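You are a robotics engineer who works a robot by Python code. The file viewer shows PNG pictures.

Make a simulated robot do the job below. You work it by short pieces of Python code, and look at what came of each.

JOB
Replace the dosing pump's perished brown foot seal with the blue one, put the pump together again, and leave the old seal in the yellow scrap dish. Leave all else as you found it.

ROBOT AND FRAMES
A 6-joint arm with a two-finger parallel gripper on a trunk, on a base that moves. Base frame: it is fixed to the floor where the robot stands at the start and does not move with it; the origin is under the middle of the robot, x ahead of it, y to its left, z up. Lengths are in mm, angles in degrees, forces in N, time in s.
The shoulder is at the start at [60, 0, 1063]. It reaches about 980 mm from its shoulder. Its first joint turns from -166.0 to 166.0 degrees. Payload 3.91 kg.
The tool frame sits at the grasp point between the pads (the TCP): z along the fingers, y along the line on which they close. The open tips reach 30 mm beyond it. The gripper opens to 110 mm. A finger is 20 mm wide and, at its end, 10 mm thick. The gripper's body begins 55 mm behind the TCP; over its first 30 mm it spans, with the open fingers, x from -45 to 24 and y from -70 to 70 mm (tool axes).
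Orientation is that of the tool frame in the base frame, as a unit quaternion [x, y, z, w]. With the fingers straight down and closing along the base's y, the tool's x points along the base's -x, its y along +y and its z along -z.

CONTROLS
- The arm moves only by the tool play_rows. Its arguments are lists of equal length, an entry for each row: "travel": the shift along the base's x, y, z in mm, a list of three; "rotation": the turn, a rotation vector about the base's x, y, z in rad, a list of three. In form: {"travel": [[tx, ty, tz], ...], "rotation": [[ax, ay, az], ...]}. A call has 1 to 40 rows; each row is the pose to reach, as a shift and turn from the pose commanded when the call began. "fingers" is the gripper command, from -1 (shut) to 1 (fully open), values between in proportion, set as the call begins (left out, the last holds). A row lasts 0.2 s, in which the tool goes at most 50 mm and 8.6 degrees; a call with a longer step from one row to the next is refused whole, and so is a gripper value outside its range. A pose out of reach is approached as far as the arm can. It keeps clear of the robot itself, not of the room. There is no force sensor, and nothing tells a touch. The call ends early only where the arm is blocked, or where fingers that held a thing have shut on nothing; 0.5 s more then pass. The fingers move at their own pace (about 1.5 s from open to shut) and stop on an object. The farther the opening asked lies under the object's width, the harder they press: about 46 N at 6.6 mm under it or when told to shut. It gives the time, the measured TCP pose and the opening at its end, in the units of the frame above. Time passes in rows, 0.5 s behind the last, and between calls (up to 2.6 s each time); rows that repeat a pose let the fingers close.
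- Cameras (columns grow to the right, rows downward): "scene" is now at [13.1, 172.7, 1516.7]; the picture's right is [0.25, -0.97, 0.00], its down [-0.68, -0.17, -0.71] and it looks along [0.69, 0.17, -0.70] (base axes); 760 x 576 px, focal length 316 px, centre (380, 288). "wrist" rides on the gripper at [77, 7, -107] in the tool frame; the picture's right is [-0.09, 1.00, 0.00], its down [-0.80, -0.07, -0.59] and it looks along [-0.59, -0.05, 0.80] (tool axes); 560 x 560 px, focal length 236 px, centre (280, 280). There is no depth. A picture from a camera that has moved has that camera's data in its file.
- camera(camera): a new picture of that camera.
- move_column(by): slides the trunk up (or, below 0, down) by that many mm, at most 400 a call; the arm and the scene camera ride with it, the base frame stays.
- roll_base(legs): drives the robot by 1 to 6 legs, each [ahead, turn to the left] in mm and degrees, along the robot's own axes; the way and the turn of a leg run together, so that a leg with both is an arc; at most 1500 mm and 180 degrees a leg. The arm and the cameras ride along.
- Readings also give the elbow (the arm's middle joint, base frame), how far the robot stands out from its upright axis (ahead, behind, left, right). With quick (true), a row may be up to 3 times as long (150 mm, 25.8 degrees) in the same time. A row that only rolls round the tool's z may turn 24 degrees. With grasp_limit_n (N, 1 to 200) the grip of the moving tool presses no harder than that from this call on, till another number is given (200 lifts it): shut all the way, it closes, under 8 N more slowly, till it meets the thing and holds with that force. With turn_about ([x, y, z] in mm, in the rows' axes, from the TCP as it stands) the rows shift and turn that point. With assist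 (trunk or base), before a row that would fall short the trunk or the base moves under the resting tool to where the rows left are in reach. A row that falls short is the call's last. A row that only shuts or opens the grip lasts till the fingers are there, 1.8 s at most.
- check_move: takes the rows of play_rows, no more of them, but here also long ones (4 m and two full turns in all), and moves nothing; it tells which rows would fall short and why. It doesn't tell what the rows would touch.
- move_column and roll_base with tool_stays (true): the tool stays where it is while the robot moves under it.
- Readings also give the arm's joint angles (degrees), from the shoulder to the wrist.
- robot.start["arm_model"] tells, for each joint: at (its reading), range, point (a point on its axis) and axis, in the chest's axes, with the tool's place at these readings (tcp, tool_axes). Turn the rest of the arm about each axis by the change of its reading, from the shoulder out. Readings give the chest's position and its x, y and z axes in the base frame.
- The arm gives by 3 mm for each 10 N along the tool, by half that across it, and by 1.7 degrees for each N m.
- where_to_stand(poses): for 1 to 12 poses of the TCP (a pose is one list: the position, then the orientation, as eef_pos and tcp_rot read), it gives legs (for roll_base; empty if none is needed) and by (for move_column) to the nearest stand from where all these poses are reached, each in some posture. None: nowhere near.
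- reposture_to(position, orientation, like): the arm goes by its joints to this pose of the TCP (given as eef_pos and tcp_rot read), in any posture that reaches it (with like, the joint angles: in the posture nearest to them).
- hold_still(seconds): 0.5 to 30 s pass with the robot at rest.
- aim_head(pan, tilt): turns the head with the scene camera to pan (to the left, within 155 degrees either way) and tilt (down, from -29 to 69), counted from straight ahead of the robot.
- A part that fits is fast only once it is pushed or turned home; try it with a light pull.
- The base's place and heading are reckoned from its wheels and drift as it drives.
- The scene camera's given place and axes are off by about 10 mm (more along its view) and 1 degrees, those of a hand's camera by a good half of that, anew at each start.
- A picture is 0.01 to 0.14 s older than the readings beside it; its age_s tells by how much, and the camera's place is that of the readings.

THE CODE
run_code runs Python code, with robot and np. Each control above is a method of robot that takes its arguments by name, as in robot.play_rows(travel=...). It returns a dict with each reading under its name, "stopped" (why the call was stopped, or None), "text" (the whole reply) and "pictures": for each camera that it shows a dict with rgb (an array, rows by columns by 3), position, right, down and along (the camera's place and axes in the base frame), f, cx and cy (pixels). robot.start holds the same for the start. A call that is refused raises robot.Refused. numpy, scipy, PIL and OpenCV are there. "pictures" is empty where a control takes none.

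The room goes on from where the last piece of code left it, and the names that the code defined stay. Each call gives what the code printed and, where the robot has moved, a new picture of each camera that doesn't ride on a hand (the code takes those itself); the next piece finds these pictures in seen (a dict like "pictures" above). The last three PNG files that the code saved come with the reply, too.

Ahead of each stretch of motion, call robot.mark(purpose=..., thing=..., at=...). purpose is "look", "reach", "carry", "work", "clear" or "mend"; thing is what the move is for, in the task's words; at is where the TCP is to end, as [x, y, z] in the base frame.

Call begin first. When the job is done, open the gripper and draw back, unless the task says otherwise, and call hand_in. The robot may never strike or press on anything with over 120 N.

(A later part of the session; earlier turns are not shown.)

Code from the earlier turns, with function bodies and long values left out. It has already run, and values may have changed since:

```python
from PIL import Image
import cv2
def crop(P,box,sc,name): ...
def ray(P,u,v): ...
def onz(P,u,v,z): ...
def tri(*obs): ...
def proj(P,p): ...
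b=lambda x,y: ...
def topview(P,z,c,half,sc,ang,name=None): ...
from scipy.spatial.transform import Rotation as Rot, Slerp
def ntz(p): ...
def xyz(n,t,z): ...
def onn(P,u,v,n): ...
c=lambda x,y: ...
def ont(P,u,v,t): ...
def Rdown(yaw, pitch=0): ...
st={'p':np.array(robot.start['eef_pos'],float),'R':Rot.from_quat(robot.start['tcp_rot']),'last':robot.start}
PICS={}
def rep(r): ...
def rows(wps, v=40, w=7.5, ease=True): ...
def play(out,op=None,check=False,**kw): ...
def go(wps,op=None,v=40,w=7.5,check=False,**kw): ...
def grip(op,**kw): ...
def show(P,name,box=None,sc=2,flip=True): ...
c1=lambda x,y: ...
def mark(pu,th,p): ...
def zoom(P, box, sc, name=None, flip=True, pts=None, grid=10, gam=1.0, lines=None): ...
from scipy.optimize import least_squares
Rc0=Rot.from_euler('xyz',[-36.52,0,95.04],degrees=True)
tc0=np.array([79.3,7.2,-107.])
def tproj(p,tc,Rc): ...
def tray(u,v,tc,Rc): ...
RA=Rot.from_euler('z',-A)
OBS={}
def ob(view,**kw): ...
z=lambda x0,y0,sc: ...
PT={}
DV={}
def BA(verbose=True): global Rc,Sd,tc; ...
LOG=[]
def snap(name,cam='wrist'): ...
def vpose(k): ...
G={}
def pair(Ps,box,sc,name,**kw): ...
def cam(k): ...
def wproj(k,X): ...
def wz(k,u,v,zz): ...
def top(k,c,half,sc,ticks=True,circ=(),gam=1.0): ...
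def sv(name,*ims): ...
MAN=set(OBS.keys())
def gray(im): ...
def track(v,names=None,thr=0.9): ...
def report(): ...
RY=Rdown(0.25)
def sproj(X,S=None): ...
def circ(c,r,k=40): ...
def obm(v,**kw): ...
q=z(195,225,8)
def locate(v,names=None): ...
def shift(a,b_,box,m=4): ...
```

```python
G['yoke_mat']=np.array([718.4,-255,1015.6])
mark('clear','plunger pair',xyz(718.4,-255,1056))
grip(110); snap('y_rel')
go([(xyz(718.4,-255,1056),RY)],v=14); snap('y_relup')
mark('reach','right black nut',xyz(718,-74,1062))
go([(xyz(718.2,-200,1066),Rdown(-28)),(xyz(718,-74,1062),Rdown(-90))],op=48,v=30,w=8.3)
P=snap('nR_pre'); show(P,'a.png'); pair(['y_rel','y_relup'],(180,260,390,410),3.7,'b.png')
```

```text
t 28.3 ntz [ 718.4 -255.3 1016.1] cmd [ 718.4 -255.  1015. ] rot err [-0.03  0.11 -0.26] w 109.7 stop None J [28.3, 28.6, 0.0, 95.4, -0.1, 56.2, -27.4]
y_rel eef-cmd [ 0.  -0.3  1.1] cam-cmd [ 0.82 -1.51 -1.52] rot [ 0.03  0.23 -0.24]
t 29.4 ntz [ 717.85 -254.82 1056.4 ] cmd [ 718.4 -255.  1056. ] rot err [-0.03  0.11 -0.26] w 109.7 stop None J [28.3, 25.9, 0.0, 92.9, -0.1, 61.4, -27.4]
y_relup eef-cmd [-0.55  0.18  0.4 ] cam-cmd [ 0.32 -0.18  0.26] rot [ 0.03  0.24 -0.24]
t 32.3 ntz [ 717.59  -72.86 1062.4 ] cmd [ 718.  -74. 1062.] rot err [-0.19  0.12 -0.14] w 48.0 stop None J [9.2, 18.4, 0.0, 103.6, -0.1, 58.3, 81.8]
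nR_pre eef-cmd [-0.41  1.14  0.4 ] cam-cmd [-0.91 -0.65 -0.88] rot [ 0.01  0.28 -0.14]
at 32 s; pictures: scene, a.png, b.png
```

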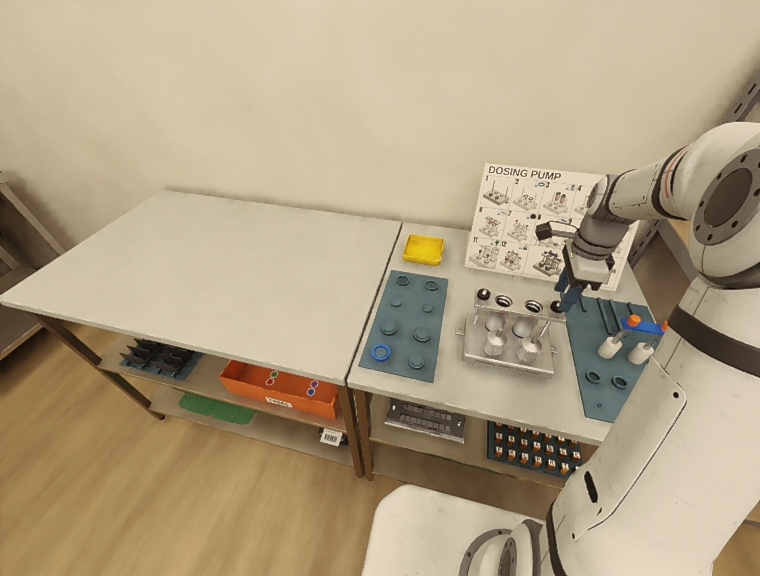

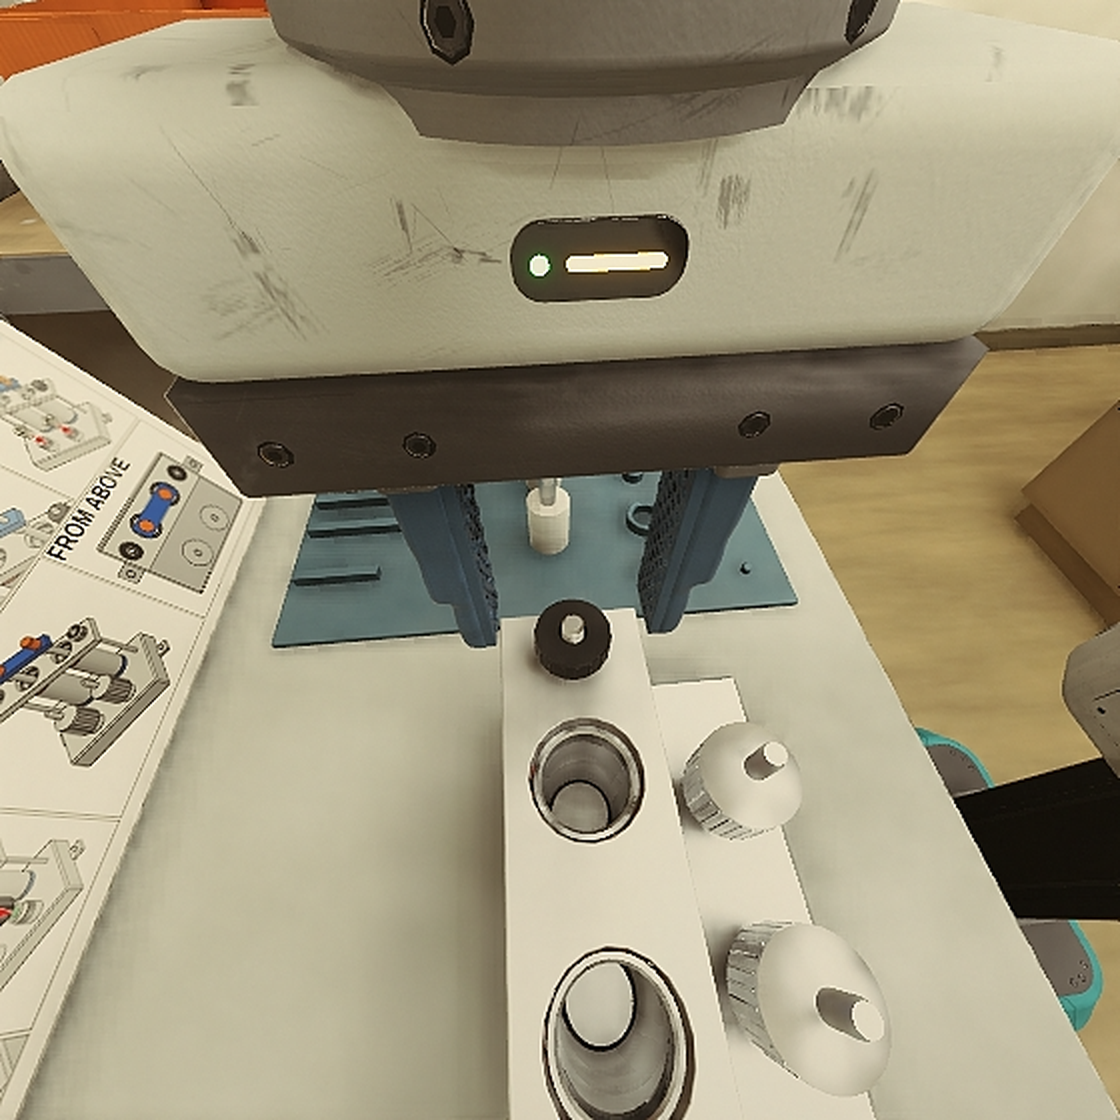

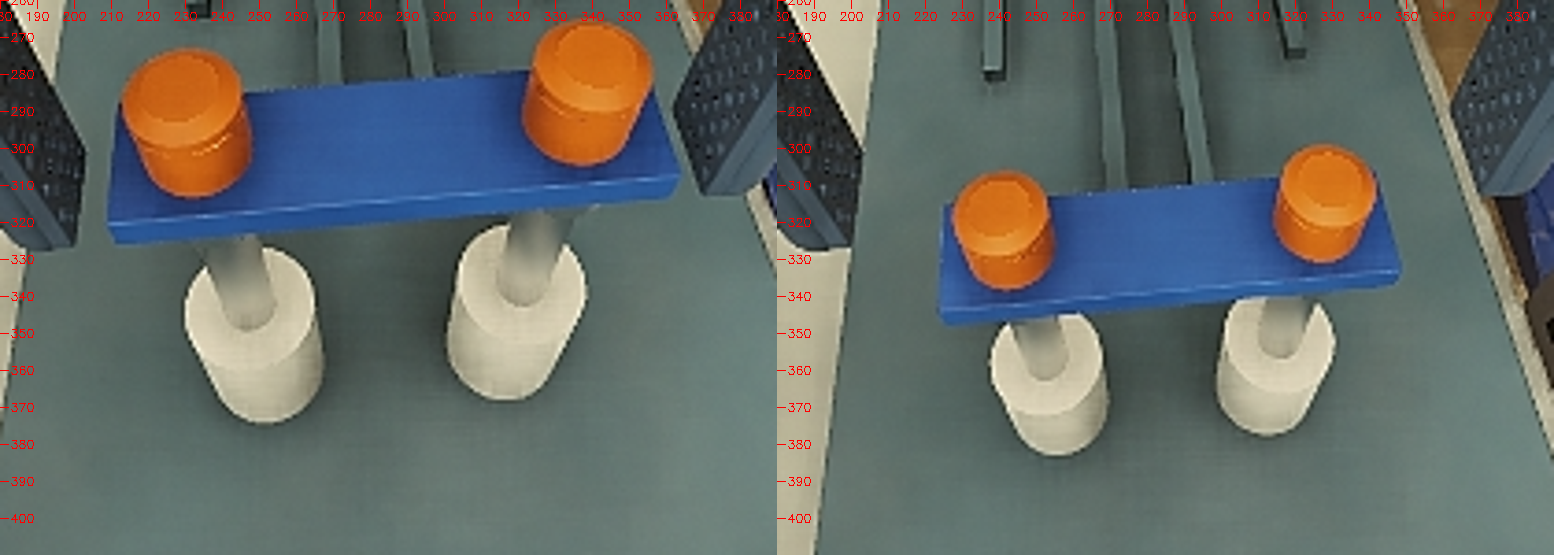

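```python
ks=['rodR','brBR','brFR','vL','vR','mRBL','mRFL','r1f','r1n','r2f','pin1','baseFR']
pp=wproj('nR_pre',np.array([PT[k] for k in ks])); print(dict(zip(ks,pp)))
zoom(P,(240,270,410,430),7,'a.png',pts=pp); zoom(P,(260,450,460,560),7,'b.png',pts=pp);zoom(P,(125,240,215,330),9,'c.png',pts=pp)
```

```text
{'rodR': array([282.59, 314.72]), 'brBR': array([247.7 , 311.87]), 'brFR': array([313.95, 306.01]), 'vL': array([430.38, 515.82]), 'vR': array([384.71, 380.6 ]), 'mRBL': array([133.17, 323.41]), 'mRFL': array([397.77, 302.86]), 'r1f': array([144.18, 288.15]), 'r1n': array([186.38, 286.11]), 'r2f': array([151.9 , 264.01]), 'pin1': array([372.07, 284.39]), 'baseFR': array([363.88, 340.67])}
at 32 s; pictures: a.png, b.png, c.png
```

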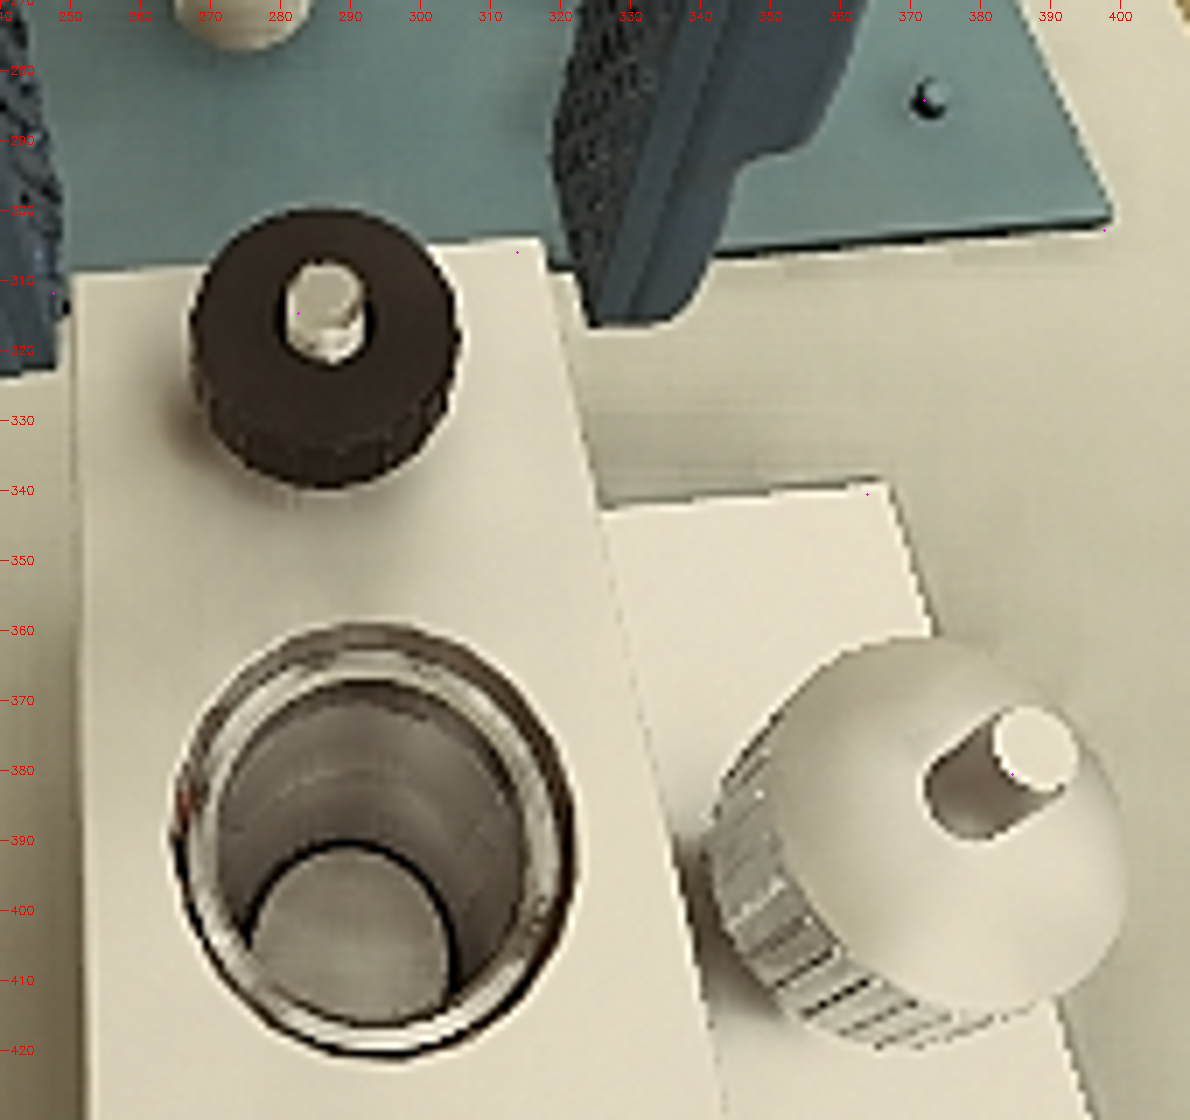

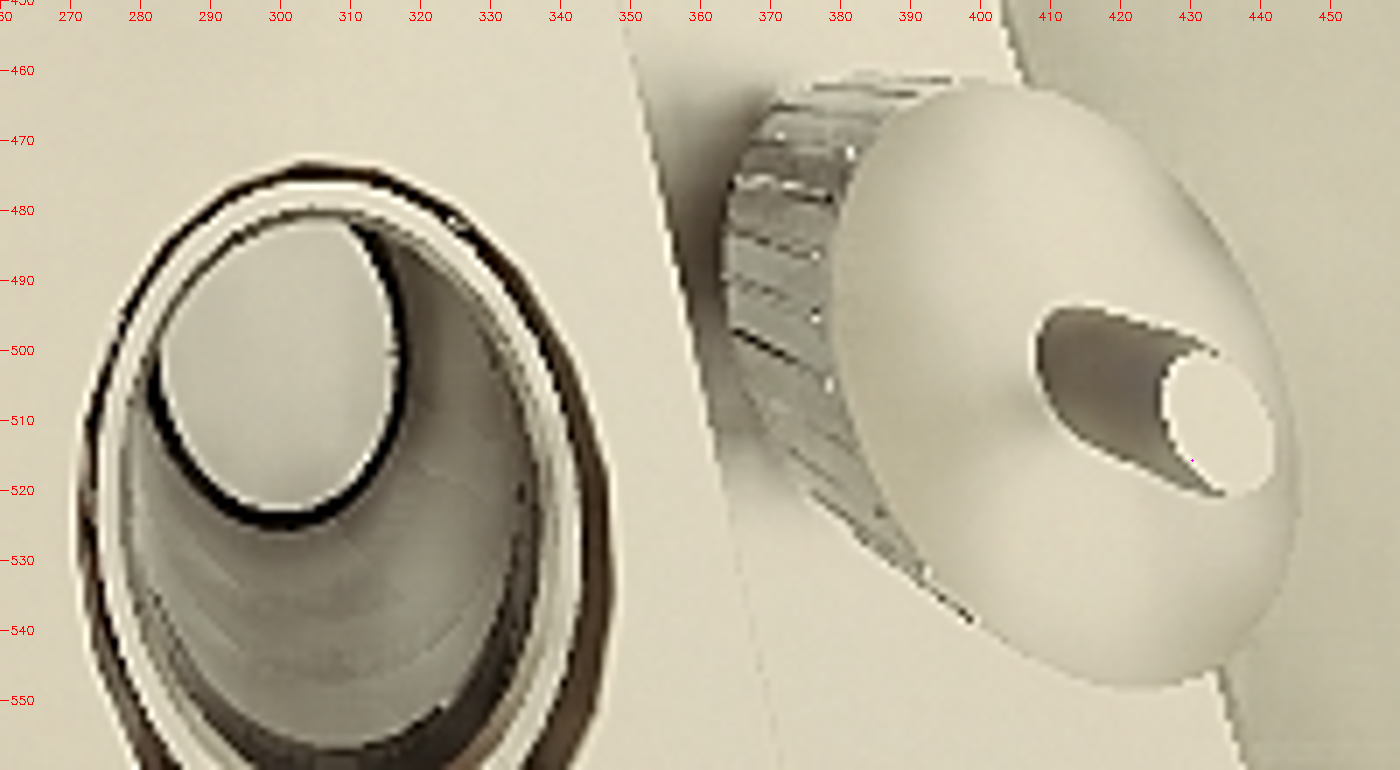

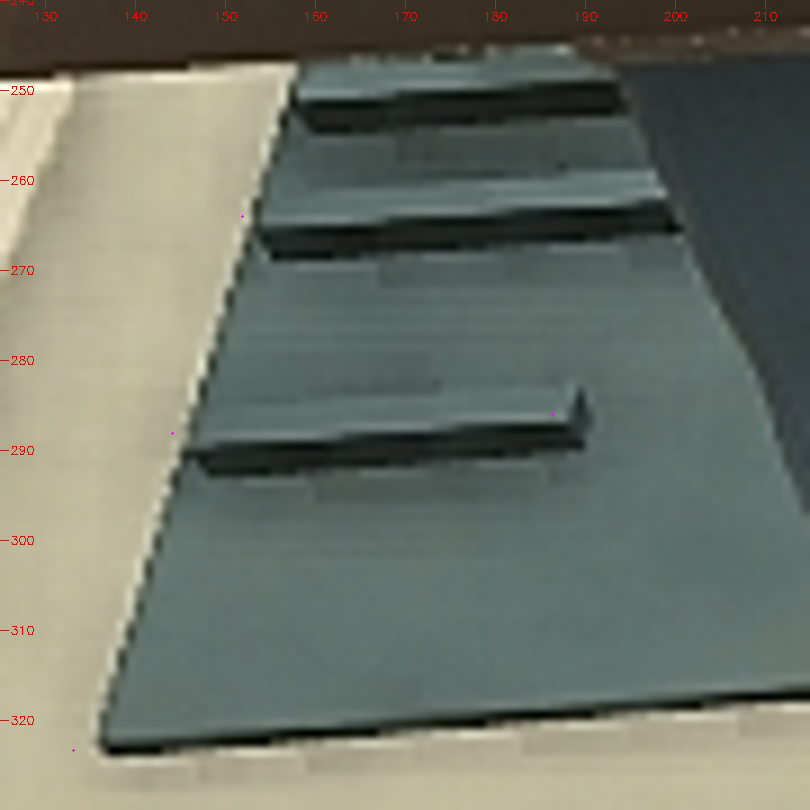

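```python
q=z(240,270,7); obm('nR_pre',rodR=q(324,296),brBR=q(73,274),brFR=q(542,238),vR=q(1036,748),baseFR=q(887,481),mRFL=q(1112,215),pin1=q(934,91))
q=z(260,450,7); obm('nR_pre',vL=q(1218,421))
q=z(125,240,9); obm('nR_pre',mRBL=q(100,742),r1f=q(192,429),r1n=q(573,406),r2f=q(254,215))
E=np.array([a for n,a,b_ in LOG if n not in('y_set2',)]); C=np.array([b_ for n,a,b_ in LOG[:-1] if n not in('y_set2',)])
print(E.mean(0),E.std(0),C.mean(0),C.std(0))
C0=E.mean(0); dl=C.mean(0)-C0; tc0=tc0+np.array([-dl[0],dl[1],-dl[2]]); print(tc0)
def vpose(k):
    Q=PICS[k]; M=np.stack([Q['right'],Q['down'],Q['along']],1)
    R=Rot.from_matrix(M)*Rc0.inv()
    m=ntz(0.65*(Q['position']-R.apply(tc0))+0.35*np.array(Q['eef'])); c_=ntz(Q['cmd'][0])+C0
    return (0.55*m+0.45*c_ if np.linalg.norm(m-c_)<1.8 else m),RA*R
for k in [k for k in OBS if k[0] in('y_set2',)]: OBS.pop(k)
DV.pop('y_set2')
BA(); report()
```

```text
[-0.13 -0.61  0.28] [0.74 1.01 0.74] [ 0.82 -0.51 -0.84] [0.7  0.43 0.49]
[  78.35    7.3  -105.88]
tc [  79.19    8.68 -109.07] [0.32 0.26 0.41] rot [-0.53  0.27 -0.21] [0.05 0.08 0.06] scene [-2.66  7.6  12.46  0.51  0.37 -0.44] hw 9.65470421917096
capL_open rms 0.14 [-0.33 -0.11  0.22  0.04  0.02  0.04] []
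capL_pull rms 0.12 [ 0.21  0.12 -0.29  0.   -0.03 -0.  ] []
h1 rms 0.26 [ 0.13  0.09  0.29  0.03 -0.02  0.03] []
h2 rms 0.13 [-0.11 -0.24  0.11 -0.03  0.01  0.01] []
nR_pre rms 0.27 [ 0.51  0.43 -0.22  0.   -0.02 -0.1 ] []
sheet rms 0.16 [-0.34  0.03 -0.09  0.04  0.04 -0.04] []
y_grip rms 0.17 [-0.03  0.11 -0.07  0.04 -0.01  0.05] []
y_mat rms 0.17 [-0.21  0.1   0.02  0.01  0.02  0.01] []
y_pre rms 0.14 [-0.19 -0.08 -0.09 -0.01  0.08  0.02] []
y_set rms 0.05 [ 0.01 -0.    0.05 -0.   -0.    0.  ] []
y_up100 rms 0.20 [ 0.23 -0.1  -0.1  -0.03 -0.05 -0.04] []
y_up40 rms 0.17 [ 0.16 -0.33  0.16 -0.1  -0.03  0.02] []
S1 rms 0.25  []
fing rms 0.69  []
baseFL [618.8   98.64 908.71] [0.37 0.41 0.98]
baseFR [619.27 -92.26 908.74] [0.33 0.44 0.97]
big1 [ 639.13 -181.46  893.96] [0.34 0.34 0.59]
big2 [ 639.38 -234.38  894.05] [0.36 0.38 0.61]
boltL [702.43 112.54 892.1 ] [0.76 1.12 3.16]
boltR [ 704.43 -106.42  887.86] [0.42 0.4  0.83]
brBL [ 743.6    98.57 1000.63] [0.47 0.43 0.59]
brBR [ 743.91  -91.18 1000.6 ] [0.34 0.32 0.53]
brFL [ 687.99   98.02 1000.61] [0.4  0.4  0.58]
brFR [ 688.62  -91.35 1000.68] [0.38 0.38 0.58]
capL [ 716.77   35.51 1055.3 ] [0.48 0.34 0.8 ]
capR [ 716.79  -28.51 1055.3 ] [0.48 0.35 0.8 ]
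discL [753.22 289.47 890.8 ] [0.67 1.2  1.33]
discR [753.11 204.08 890.81] [0.64 0.85 1.33]
mLBL [887.81 334.74 882.31] [0.96 1.17 0.99]
mLBR [889.47 160.82 882.31] [0.98 0.67 1.  ]
mRBL [ 909.32 -152.41  882.32] [0.83 0.56 0.99]
mRBR [ 910.13 -371.07  882.3 ] [0.96 1.14 0.99]
mRFL [ 544.79 -152.79  882.29] [0.54 0.66 0.98]
pin1 [ 574.39 -182.37  889.17] [0.42 0.62 0.98]
pin2 [ 574.35 -235.29  889.15] [0.45 0.72 0.99]
pin3 [ 574.56 -288.66  889.16] [0.49 0.87 1.01]
pin4 [ 575.17 -340.88  889.16] [0.54 0.64 1.01]
r1f [ 902.11 -201.28  893.52] [0.66 0.53 0.77]
r1n [ 842.77 -199.85  893.47] [0.57 0.51 0.75]
r2f [ 901.76 -246.2   893.54] [0.7  0.63 0.77]
r2n [ 778.59 -246.9   893.58] [0.48 0.58 0.77]
r3f [ 901.65 -276.5   893.54] [0.69 0.66 0.77]
r3n [ 778.48 -275.47  893.53] [0.49 0.62 0.77]
r4f [ 902.14 -321.23  893.54] [0.7  0.72 0.77]
r4n [ 843.98 -320.78  893.62] [0.57 0.59 0.74]
ringLL [843.97 290.87 889.6 ] [1.16 1.43 1.68]
ringLR [843.68 205.28 889.59] [1.17 1.02 1.68]
rodL [ 716.37   81.4  1022.13] [0.39 0.34 0.68]
rodR [ 716.64  -74.43 1022.19] [0.34 0.36 0.65]
shL [955.25 118.17 883.25] [2.31 1.39 2.43]
shR [ 947.27 -300.57  886.  ] [6.46 5.65 6.79]
sm1 [ 639.78 -287.16  894.83] [0.39 0.47 0.92]
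sm2 [ 640.03 -340.14  894.82] [0.42 0.61 0.94]
tsL [662.43 289.5  895.71] [0.53 1.4  1.71]
tsR [662.93 203.23 896.09] [0.47 1.08 1.9 ]
vL [643.93  39.43 986.33] [0.31 0.3  0.84]
vR [644.08 -32.49 985.86] [0.28 0.3  0.81]
yBL [ 727.67   50.35 1037.9 ] [0.64 0.42 0.95]
yBR [ 728.44  -43.08 1037.9 ] [0.6  0.44 0.95]
yFL [ 704.81   50.43 1037.87] [0.47 0.39 0.93]
yFR [ 705.05  -43.33 1037.93] [0.44 0.4  0.93]
h1 true-cmd [-0.19 -1.14  0.97] [-0.02  0.14 -0.02]
sheet true-cmd [-1.18 -0.45  0.11] [-0.01  0.2  -0.14]
h2 true-cmd [-0.29 -1.    0.82] [-0.17  0.2  -0.05]
capL_open true-cmd [-0.96 -0.34  0.72] [-0.12  0.21 -0.04]
capL_pull true-cmd [ 0.27 -0.83 -0.4 ] [ 0.02  0.26 -0.03]
y_pre true-cmd [-0.3  -0.98  0.1 ] [-0.07  0.25 -0.03]
y_grip true-cmd [-0.28 -0.45 -0.05] [-0.08  0.33 -0.29]
y_up100 true-cmd [ 0.53 -0.87  0.35] [-0.08  0.23 -0.26]
y_up40 true-cmd [ 0.39 -1.23  0.36] [-0.08  0.27 -0.27]
y_mat true-cmd [-0.46 -0.34  0.43] [-0.07  0.28 -0.22]
y_set true-cmd [ 0.49 -0.61 -0.  ] [-0.06  0.37 -0.31]
nR_pre true-cmd [0.01 0.48 0.06] [ 0.02  0.26 -0.24]
at 32 s; pictures: none, as the robot has not moved
```

```python
BI=RA.inv()*Rot.from_rotvec(np.radians([-0.06,0.24,-0.1]))*RA
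st['p']=st['p']+xyz(*C0); st['R']=BI*st['R']
for k,Q in PICS.items():
    if 'cmd' in Q: Q['cmd']=(Q['cmd'][0]+xyz(*C0),BI*Q['cmd'][1])
for k in G: G[k]=G[k]+C0
RY=BI*RY; C0=np.zeros(3)
G['nutR']=np.array([716.5,-74.6,1032.2])
mark('reach','right black nut',xyz(*G['nutR']))
go([(xyz(*G['nutR']),Rdown(-90))],v=12)
snap('nR_open'); locate('nR_open')
grip(0,grasp_limit_n=40)
snap('nR_grip'); locate('nR_grip')
mark('work','right black nut',xyz(*(G['nutR']+[0,0,4])))
go([(xyz(*(G['nutR']+[0,0,4])),Rdown(-90))],v=2)
snap('nR_pull'); locate('nR_pull')
pair(['nR_open','nR_grip','nR_pull'],(235,260,335,360),5.2,'a.png',gam=0.7)
```

```text
t 33.3 ntz [ 715.84  -74.69 1031.9 ] cmd [ 716.5  -74.6 1032.2] rot err [ 0.13 -0.22  0.02] w 48.0 stop None J [9.4, 20.0, 0.0, 106.3, 0.2, 53.5, 81.4]
nR_open eef-cmd [-0.66 -0.09 -0.3 ] cam-cmd [-1.    0.13  0.81] rot [ 0.13 -0.24  0.01]
nR_open 8 pts true [ 716.68  -73.96 1032.38] true-cmd [0.18 0.64 0.18] rot [ 0.14 -0.24 -0.14]
t 34.5 ntz [ 715.71  -74.73 1031.8 ] cmd [ 716.5  -74.6 1032.2] rot err [ 0.1  -0.06  0.02] w 26.7 stop None J [9.4, 20.0, 0.0, 106.3, 0.1, 53.6, 81.4]
nR_grip eef-cmd [-0.79 -0.13 -0.4 ] cam-cmd [-0.66  0.61 -0.34] rot [ 0.18 -0.14 -0.06]
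nR_grip 6 pts true [ 716.41  -74.07 1032.17] true-cmd [-0.09  0.53 -0.03] rot [ 0.13 -0.14 -0.18]
t 35.1 ntz [ 715.71  -74.73 1031.9 ] cmd [ 716.5  -74.6 1036.2] rot err [ 0.1  -0.06  0.02] w 26.7 stop None J [9.4, 19.9, 0.0, 106.3, 0.1, 53.7, 81.4]
nR_pull eef-cmd [-0.79 -0.13 -4.3 ] cam-cmd [-0.6   0.57 -4.34] rot [ 0.18 -0.12 -0.05]
nR_pull 6 pts true [ 716.39  -74.06 1032.11] true-cmd [-0.11  0.54 -4.09] rot [ 0.13 -0.13 -0.17]
at 35 s; pictures: scene, a.png
```

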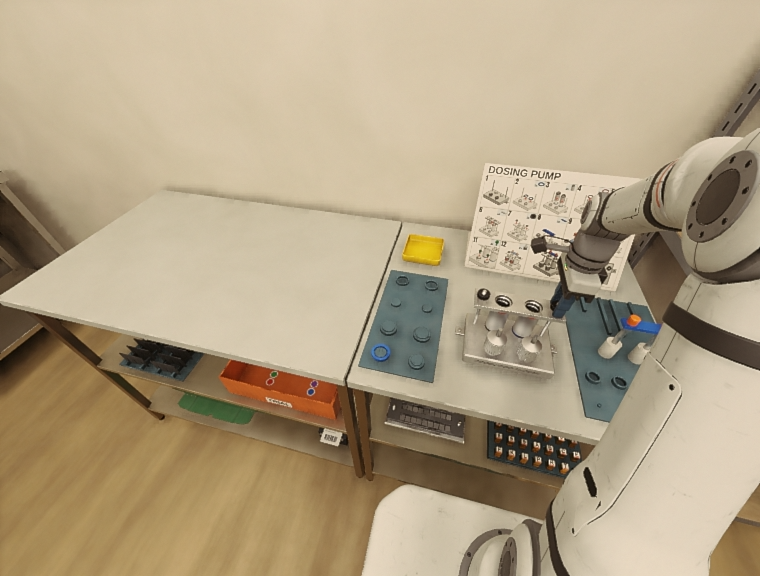

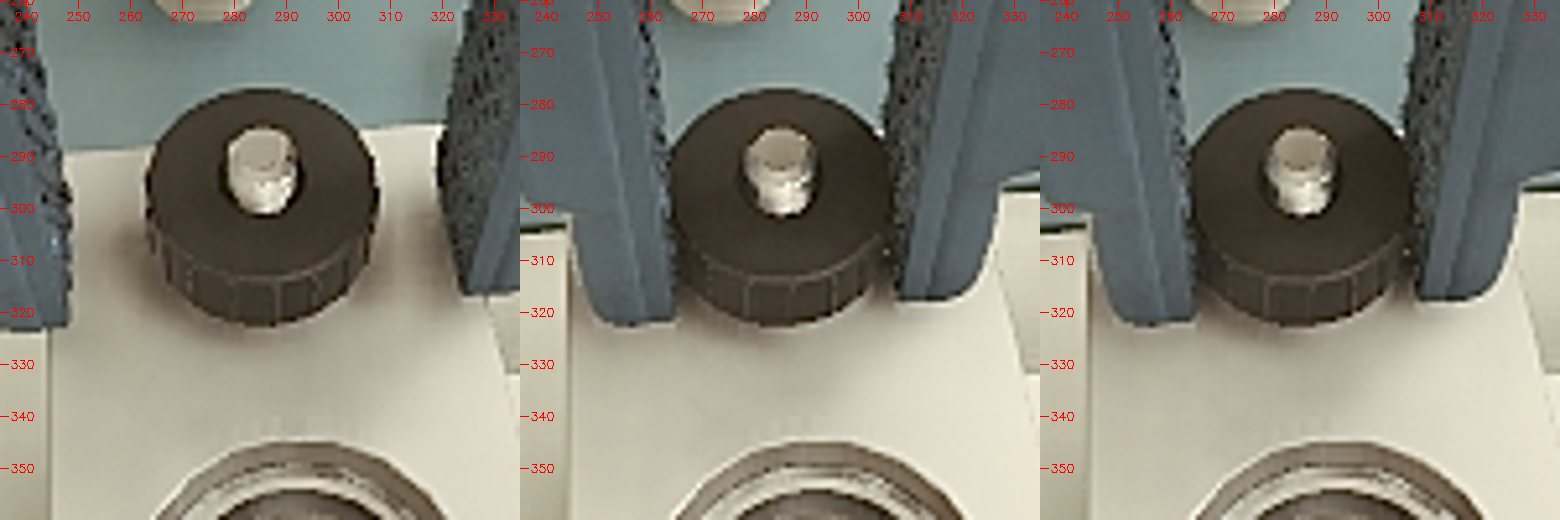

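```python
def turn(c,y0,y1,z0,z1,step=8.3,pre=True,**kw):
    k=int(np.ceil(abs(y1-y0)/step)); out=[(xyz(c[0],c[1],z0),Rdown(y0))] if pre else []
    out+=[(xyz(c[0],c[1],z0+(z1-z0)*i/k),Rdown(y0+(y1-y0)*i/k)) for i in range(1,k+1)]
    return play(out,**kw)
def play(out,op=None,check=False,**kw):
    tr=[[float(x) for x in p-st['p']] for p,_ in out]; ro=[]; prev=np.zeros(3)
    for _,R in out:
        rv=(R*st['R'].inv()).as_rotvec(); a=np.linalg.norm(rv)
        if a>1e-6:
            alt=rv/a*(a-2*np.pi)
            if np.linalg.norm(alt-prev)<np.linalg.norm(rv-prev): rv=alt
        ro.append([float(x) for x in rv]); prev=rv
    if check: return robot.check_move(travel=tr,rotation=ro)['text']
    if op is not None: kw['fingers']=float(np.clip(op/55-1,-1,1))
    r=robot.play_rows(travel=tr,rotation=ro,**kw)
    st['p'],st['R']=out[-1]
    rep(r)
    if r['stopped']: print(r['text']); raise RuntimeError('stopped')
    return r
mark('work','right black nut',xyz(716.5,-74.6,1034))
turn(G['nutR'],-90,0,1034,1034,step=15)
P=snap('nR_t90'); locate('nR_t90'); pair(['nR_pull','nR_t90'],(235,260,335,360),7,'a.png',gam=0.7)
```

```text
t 37.0 ntz [ 715.45  -75.05 1032.2 ] cmd [ 716.5  -74.6 1034. ] rot err [0.11 0.03 0.24] w 26.7 stop None J [9.4, 20.0, 0.0, 106.2, 0.1, 53.9, -8.9]
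nR_t90 eef-cmd [-1.05 -0.45 -1.8 ] cam-cmd [-0.56  0.69 -2.27] rot [0.11 0.13 0.21]
nR_t90 7 pts true [ 716.04  -74.12 1032.8 ] true-cmd [-0.46  0.48 -1.2 ] rot [0.09 0.11 0.2 ]
at 37 s; pictures: scene, a.png
```

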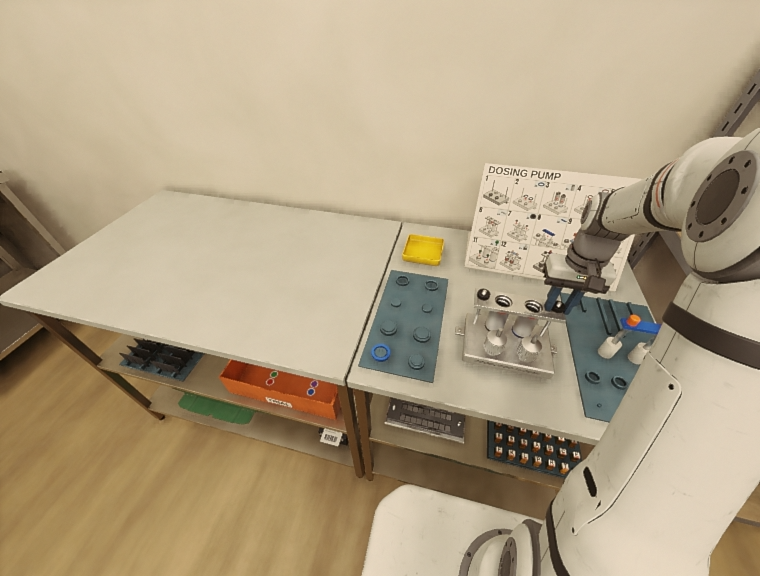

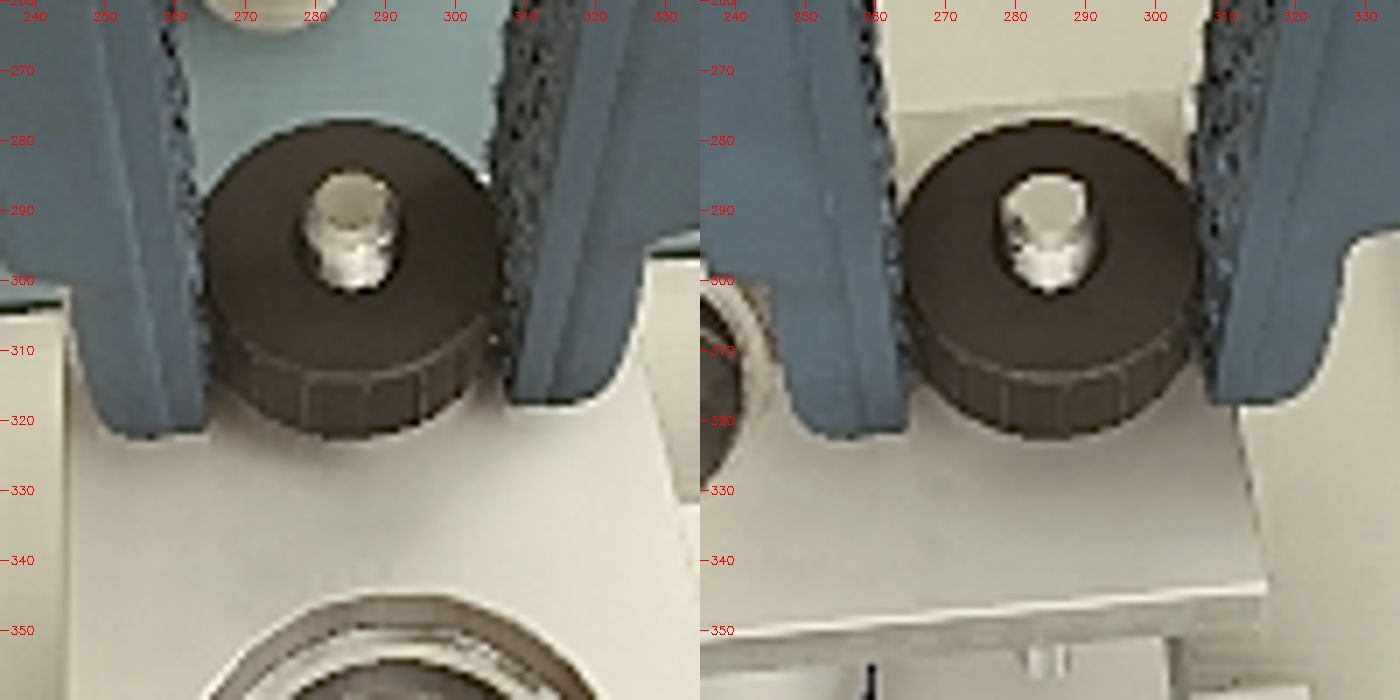

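```python
turn(G['nutR'],0,150,1034,1034.8,step=19,pre=False)
P=snap('nR_t240'); locate('nR_t240'); pair(['nR_pull','nR_t90','nR_t240'],(250,265,320,335),7.5,'a.png',gam=0.7); show(P,'b.png')
```

```text
t 38.9 ntz [ 716.46  -74.09 1032.9 ] cmd [ 716.5  -74.6 1034.8] rot err [-0.12 -0.11  0.23] w 26.7 stop None J [9.4, 20.0, 0.0, 106.2, -0.1, 53.8, -158.6]
nR_t240 eef-cmd [-0.04  0.51 -1.9 ] cam-cmd [-0.08  1.5  -1.79] rot [-0.17 -0.07  0.06]
nR_t240 too few []
at 39 s; pictures: scene, a.png, b.png
```

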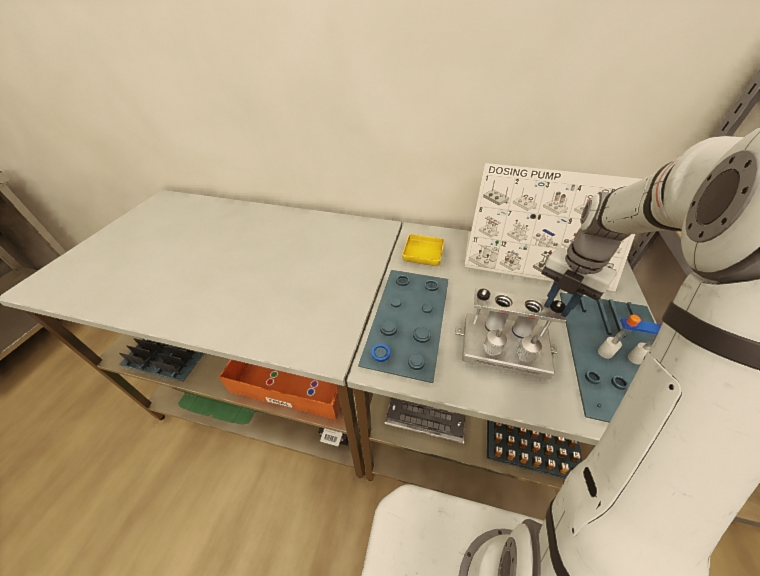

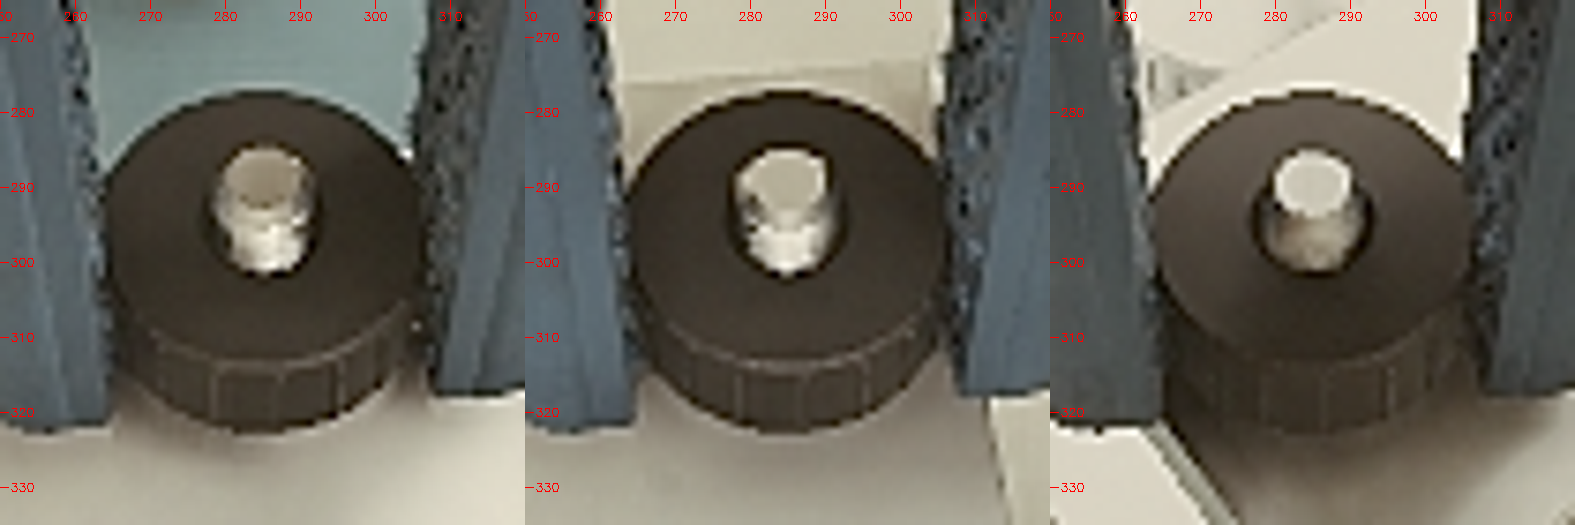

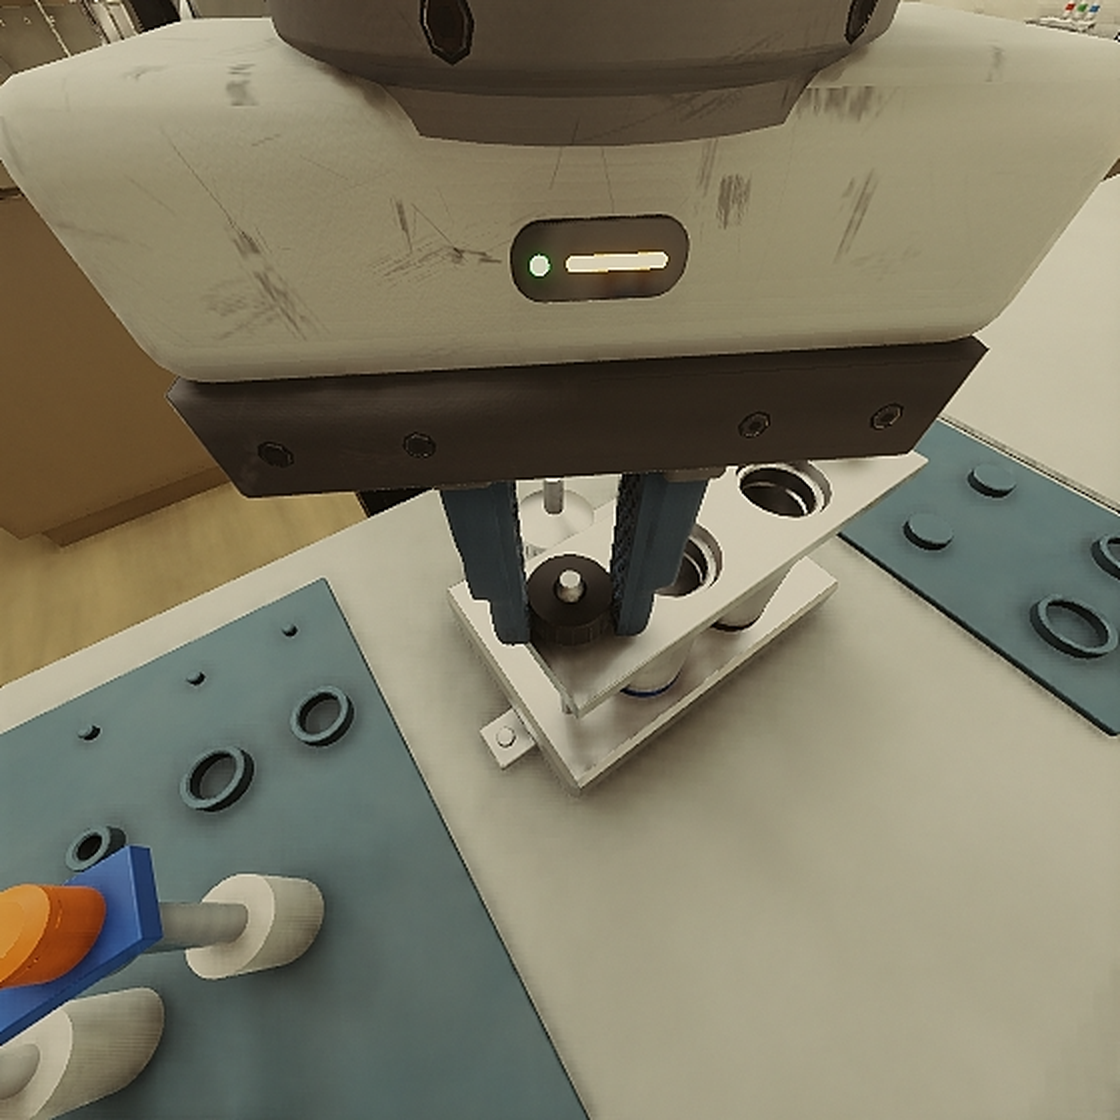

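```python
ks=['big1','big2','sm1','pin1','pin2','pin3','mRFL','boltR','brBR','brBL','discL','discR','ringLR','mLBR']
def tiles(v,ks,name,h=20,sc=5,cols=7):
    ims=[]
    for k in ks:
        im=top(v,PT[k],h,sc,False); m=int(h*sc); cv2.drawMarker(im,(m,m),(255,0,255),0,7); cv2.putText(im,k,(3,12),0,.45,(255,0,0)); ims.append(im)
    while len(ims)%cols: ims.append(ims[0]*0)
    Image.fromarray(np.vstack([np.hstack(ims[i:i+cols]) for i in range(0,len(ims),cols)])).save(name)
tiles('nR_t240',ks,'a.png',h=20,sc=7.5,cols=5)
pair(['nR_grip','nR_pull','nR_t90','nR_t240'],(273,275,298,305),16,'b.png',grid=5)
```

```text
at 39 s; pictures: a.png, b.png
```

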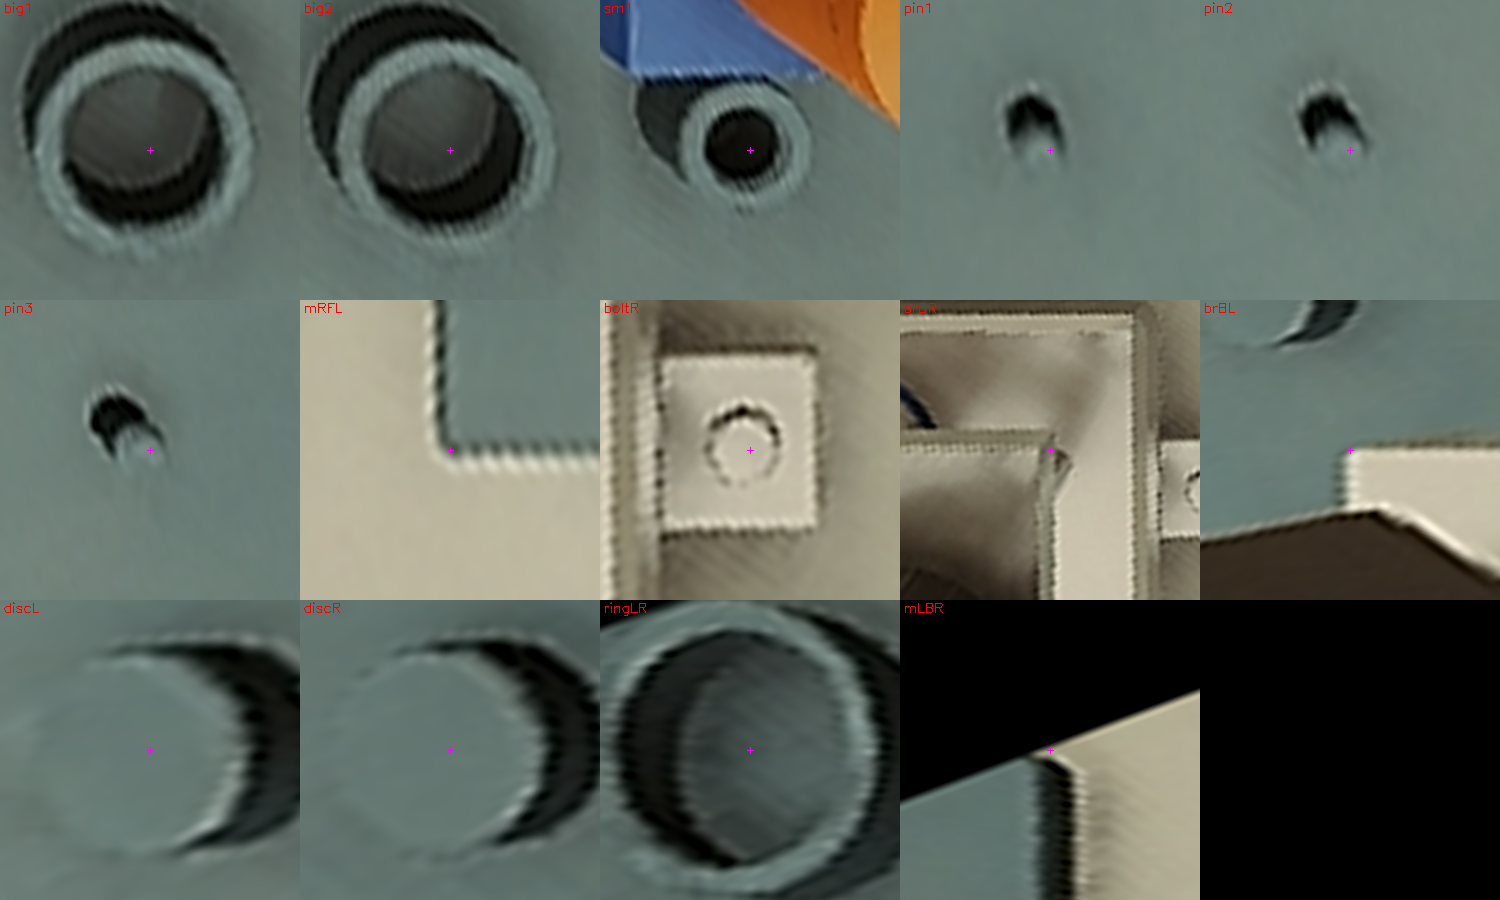

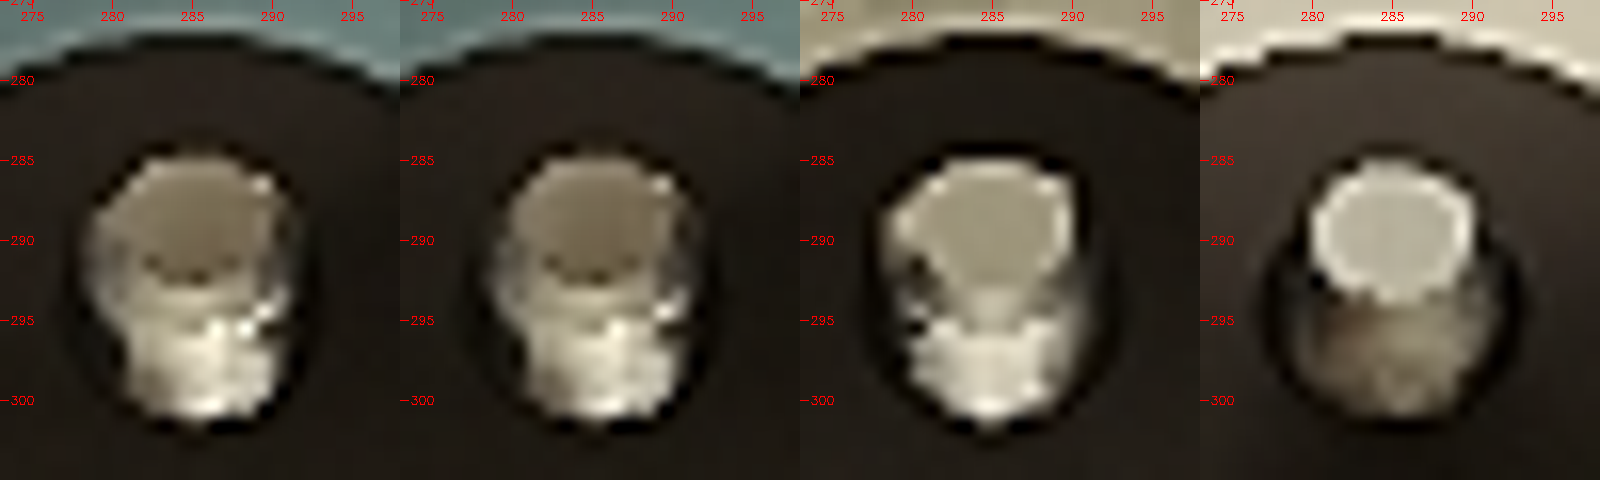

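```python
def tob(v,h,sc,cols,ks,**kw):
    new={}
    for k,(x,y) in kw.items():
        i=ks.index(k); w_=int(2*h*sc); x-=w_*(i%cols); y-=w_*(i//cols)
        new[k]=wproj(v,PT[k]+np.array([h-y/sc,h-x/sc,0]))
    obm(v,**new)
tob('nR_t240',20,7.5,5,ks,big1=(143,146),big2=(444,148),sm1=(744,145),pin1=(1040,146),pin2=(1341,147),pin3=(138,449),mRFL=(446,452),boltR=(743,451),brBR=(1041,447),brBL=(1345,450),discL=(139,755),discR=(440,753),ringLR=(735,750),mLBR=(1036,757))
c=G['nutR']=np.array([716.3,-74.2,1032.2])
def regrip(c,y0,y1,zz,op=38):
    play([(xyz(c[0],c[1],zz),Rdown(y0))],op=op)
    turn(c,y0,y1,zz,zz,step=23.5,pre=False)
    grip(0)
regrip(c,150,-170,1033)
snap('nR_g2')
turn(c,-170,155,1034.5,1036,step=21)
P=snap('nR_t565'); pair(['nR_t240','nR_g2','nR_t565'],(250,265,320,335),7.5,'a.png',gam=0.7)
```

```text
t 39.6 ntz [ 716.81  -74.04 1032.9 ] cmd [ 716.3  -74.2 1033. ] rot err [-0.12 -0.11  0.23] w 38.0 stop None J [9.4, 20.0, 0.0, 106.1, -0.1, 53.7, -158.6]
t 42.9 ntz [ 716.53  -73.46 1032.  ] cmd [ 716.3  -74.2 1033. ] rot err [-0.07 -0.14 -0.02] w 38.0 stop None J [9.2, 19.9, 0.0, 106.3, -0.1, 53.6, 161.8]
t 43.8 ntz [ 717.58  -74.29 1033.7 ] cmd [ 716.3  -74.2 1033. ] rot err [-0.15 -0.29 -0.02] w 26.7 stop None J [9.3, 20.0, 0.0, 106.3, -0.3, 53.6, 161.7]
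nR_g2 eef-cmd [ 1.28 -0.09  0.7 ] cam-cmd [-1.66  0.76  0.54] rot [-0.2  -0.22  0.01]
t 47.6 ntz [ 717.19  -74.66 1033.  ] cmd [ 716.3  -74.2 1036. ] rot err [-0.23 -0.    0.04] w 26.6 stop None J [9.3, 19.9, 0.0, 106.1, -0.3, 53.9, -163.4]
nR_t565 eef-cmd [ 0.89 -0.46 -3.  ] cam-cmd [-1.17  1.3  -2.74] rot [-0.2  -0.02  0.05]
at 48 s; pictures: scene, a.png
```

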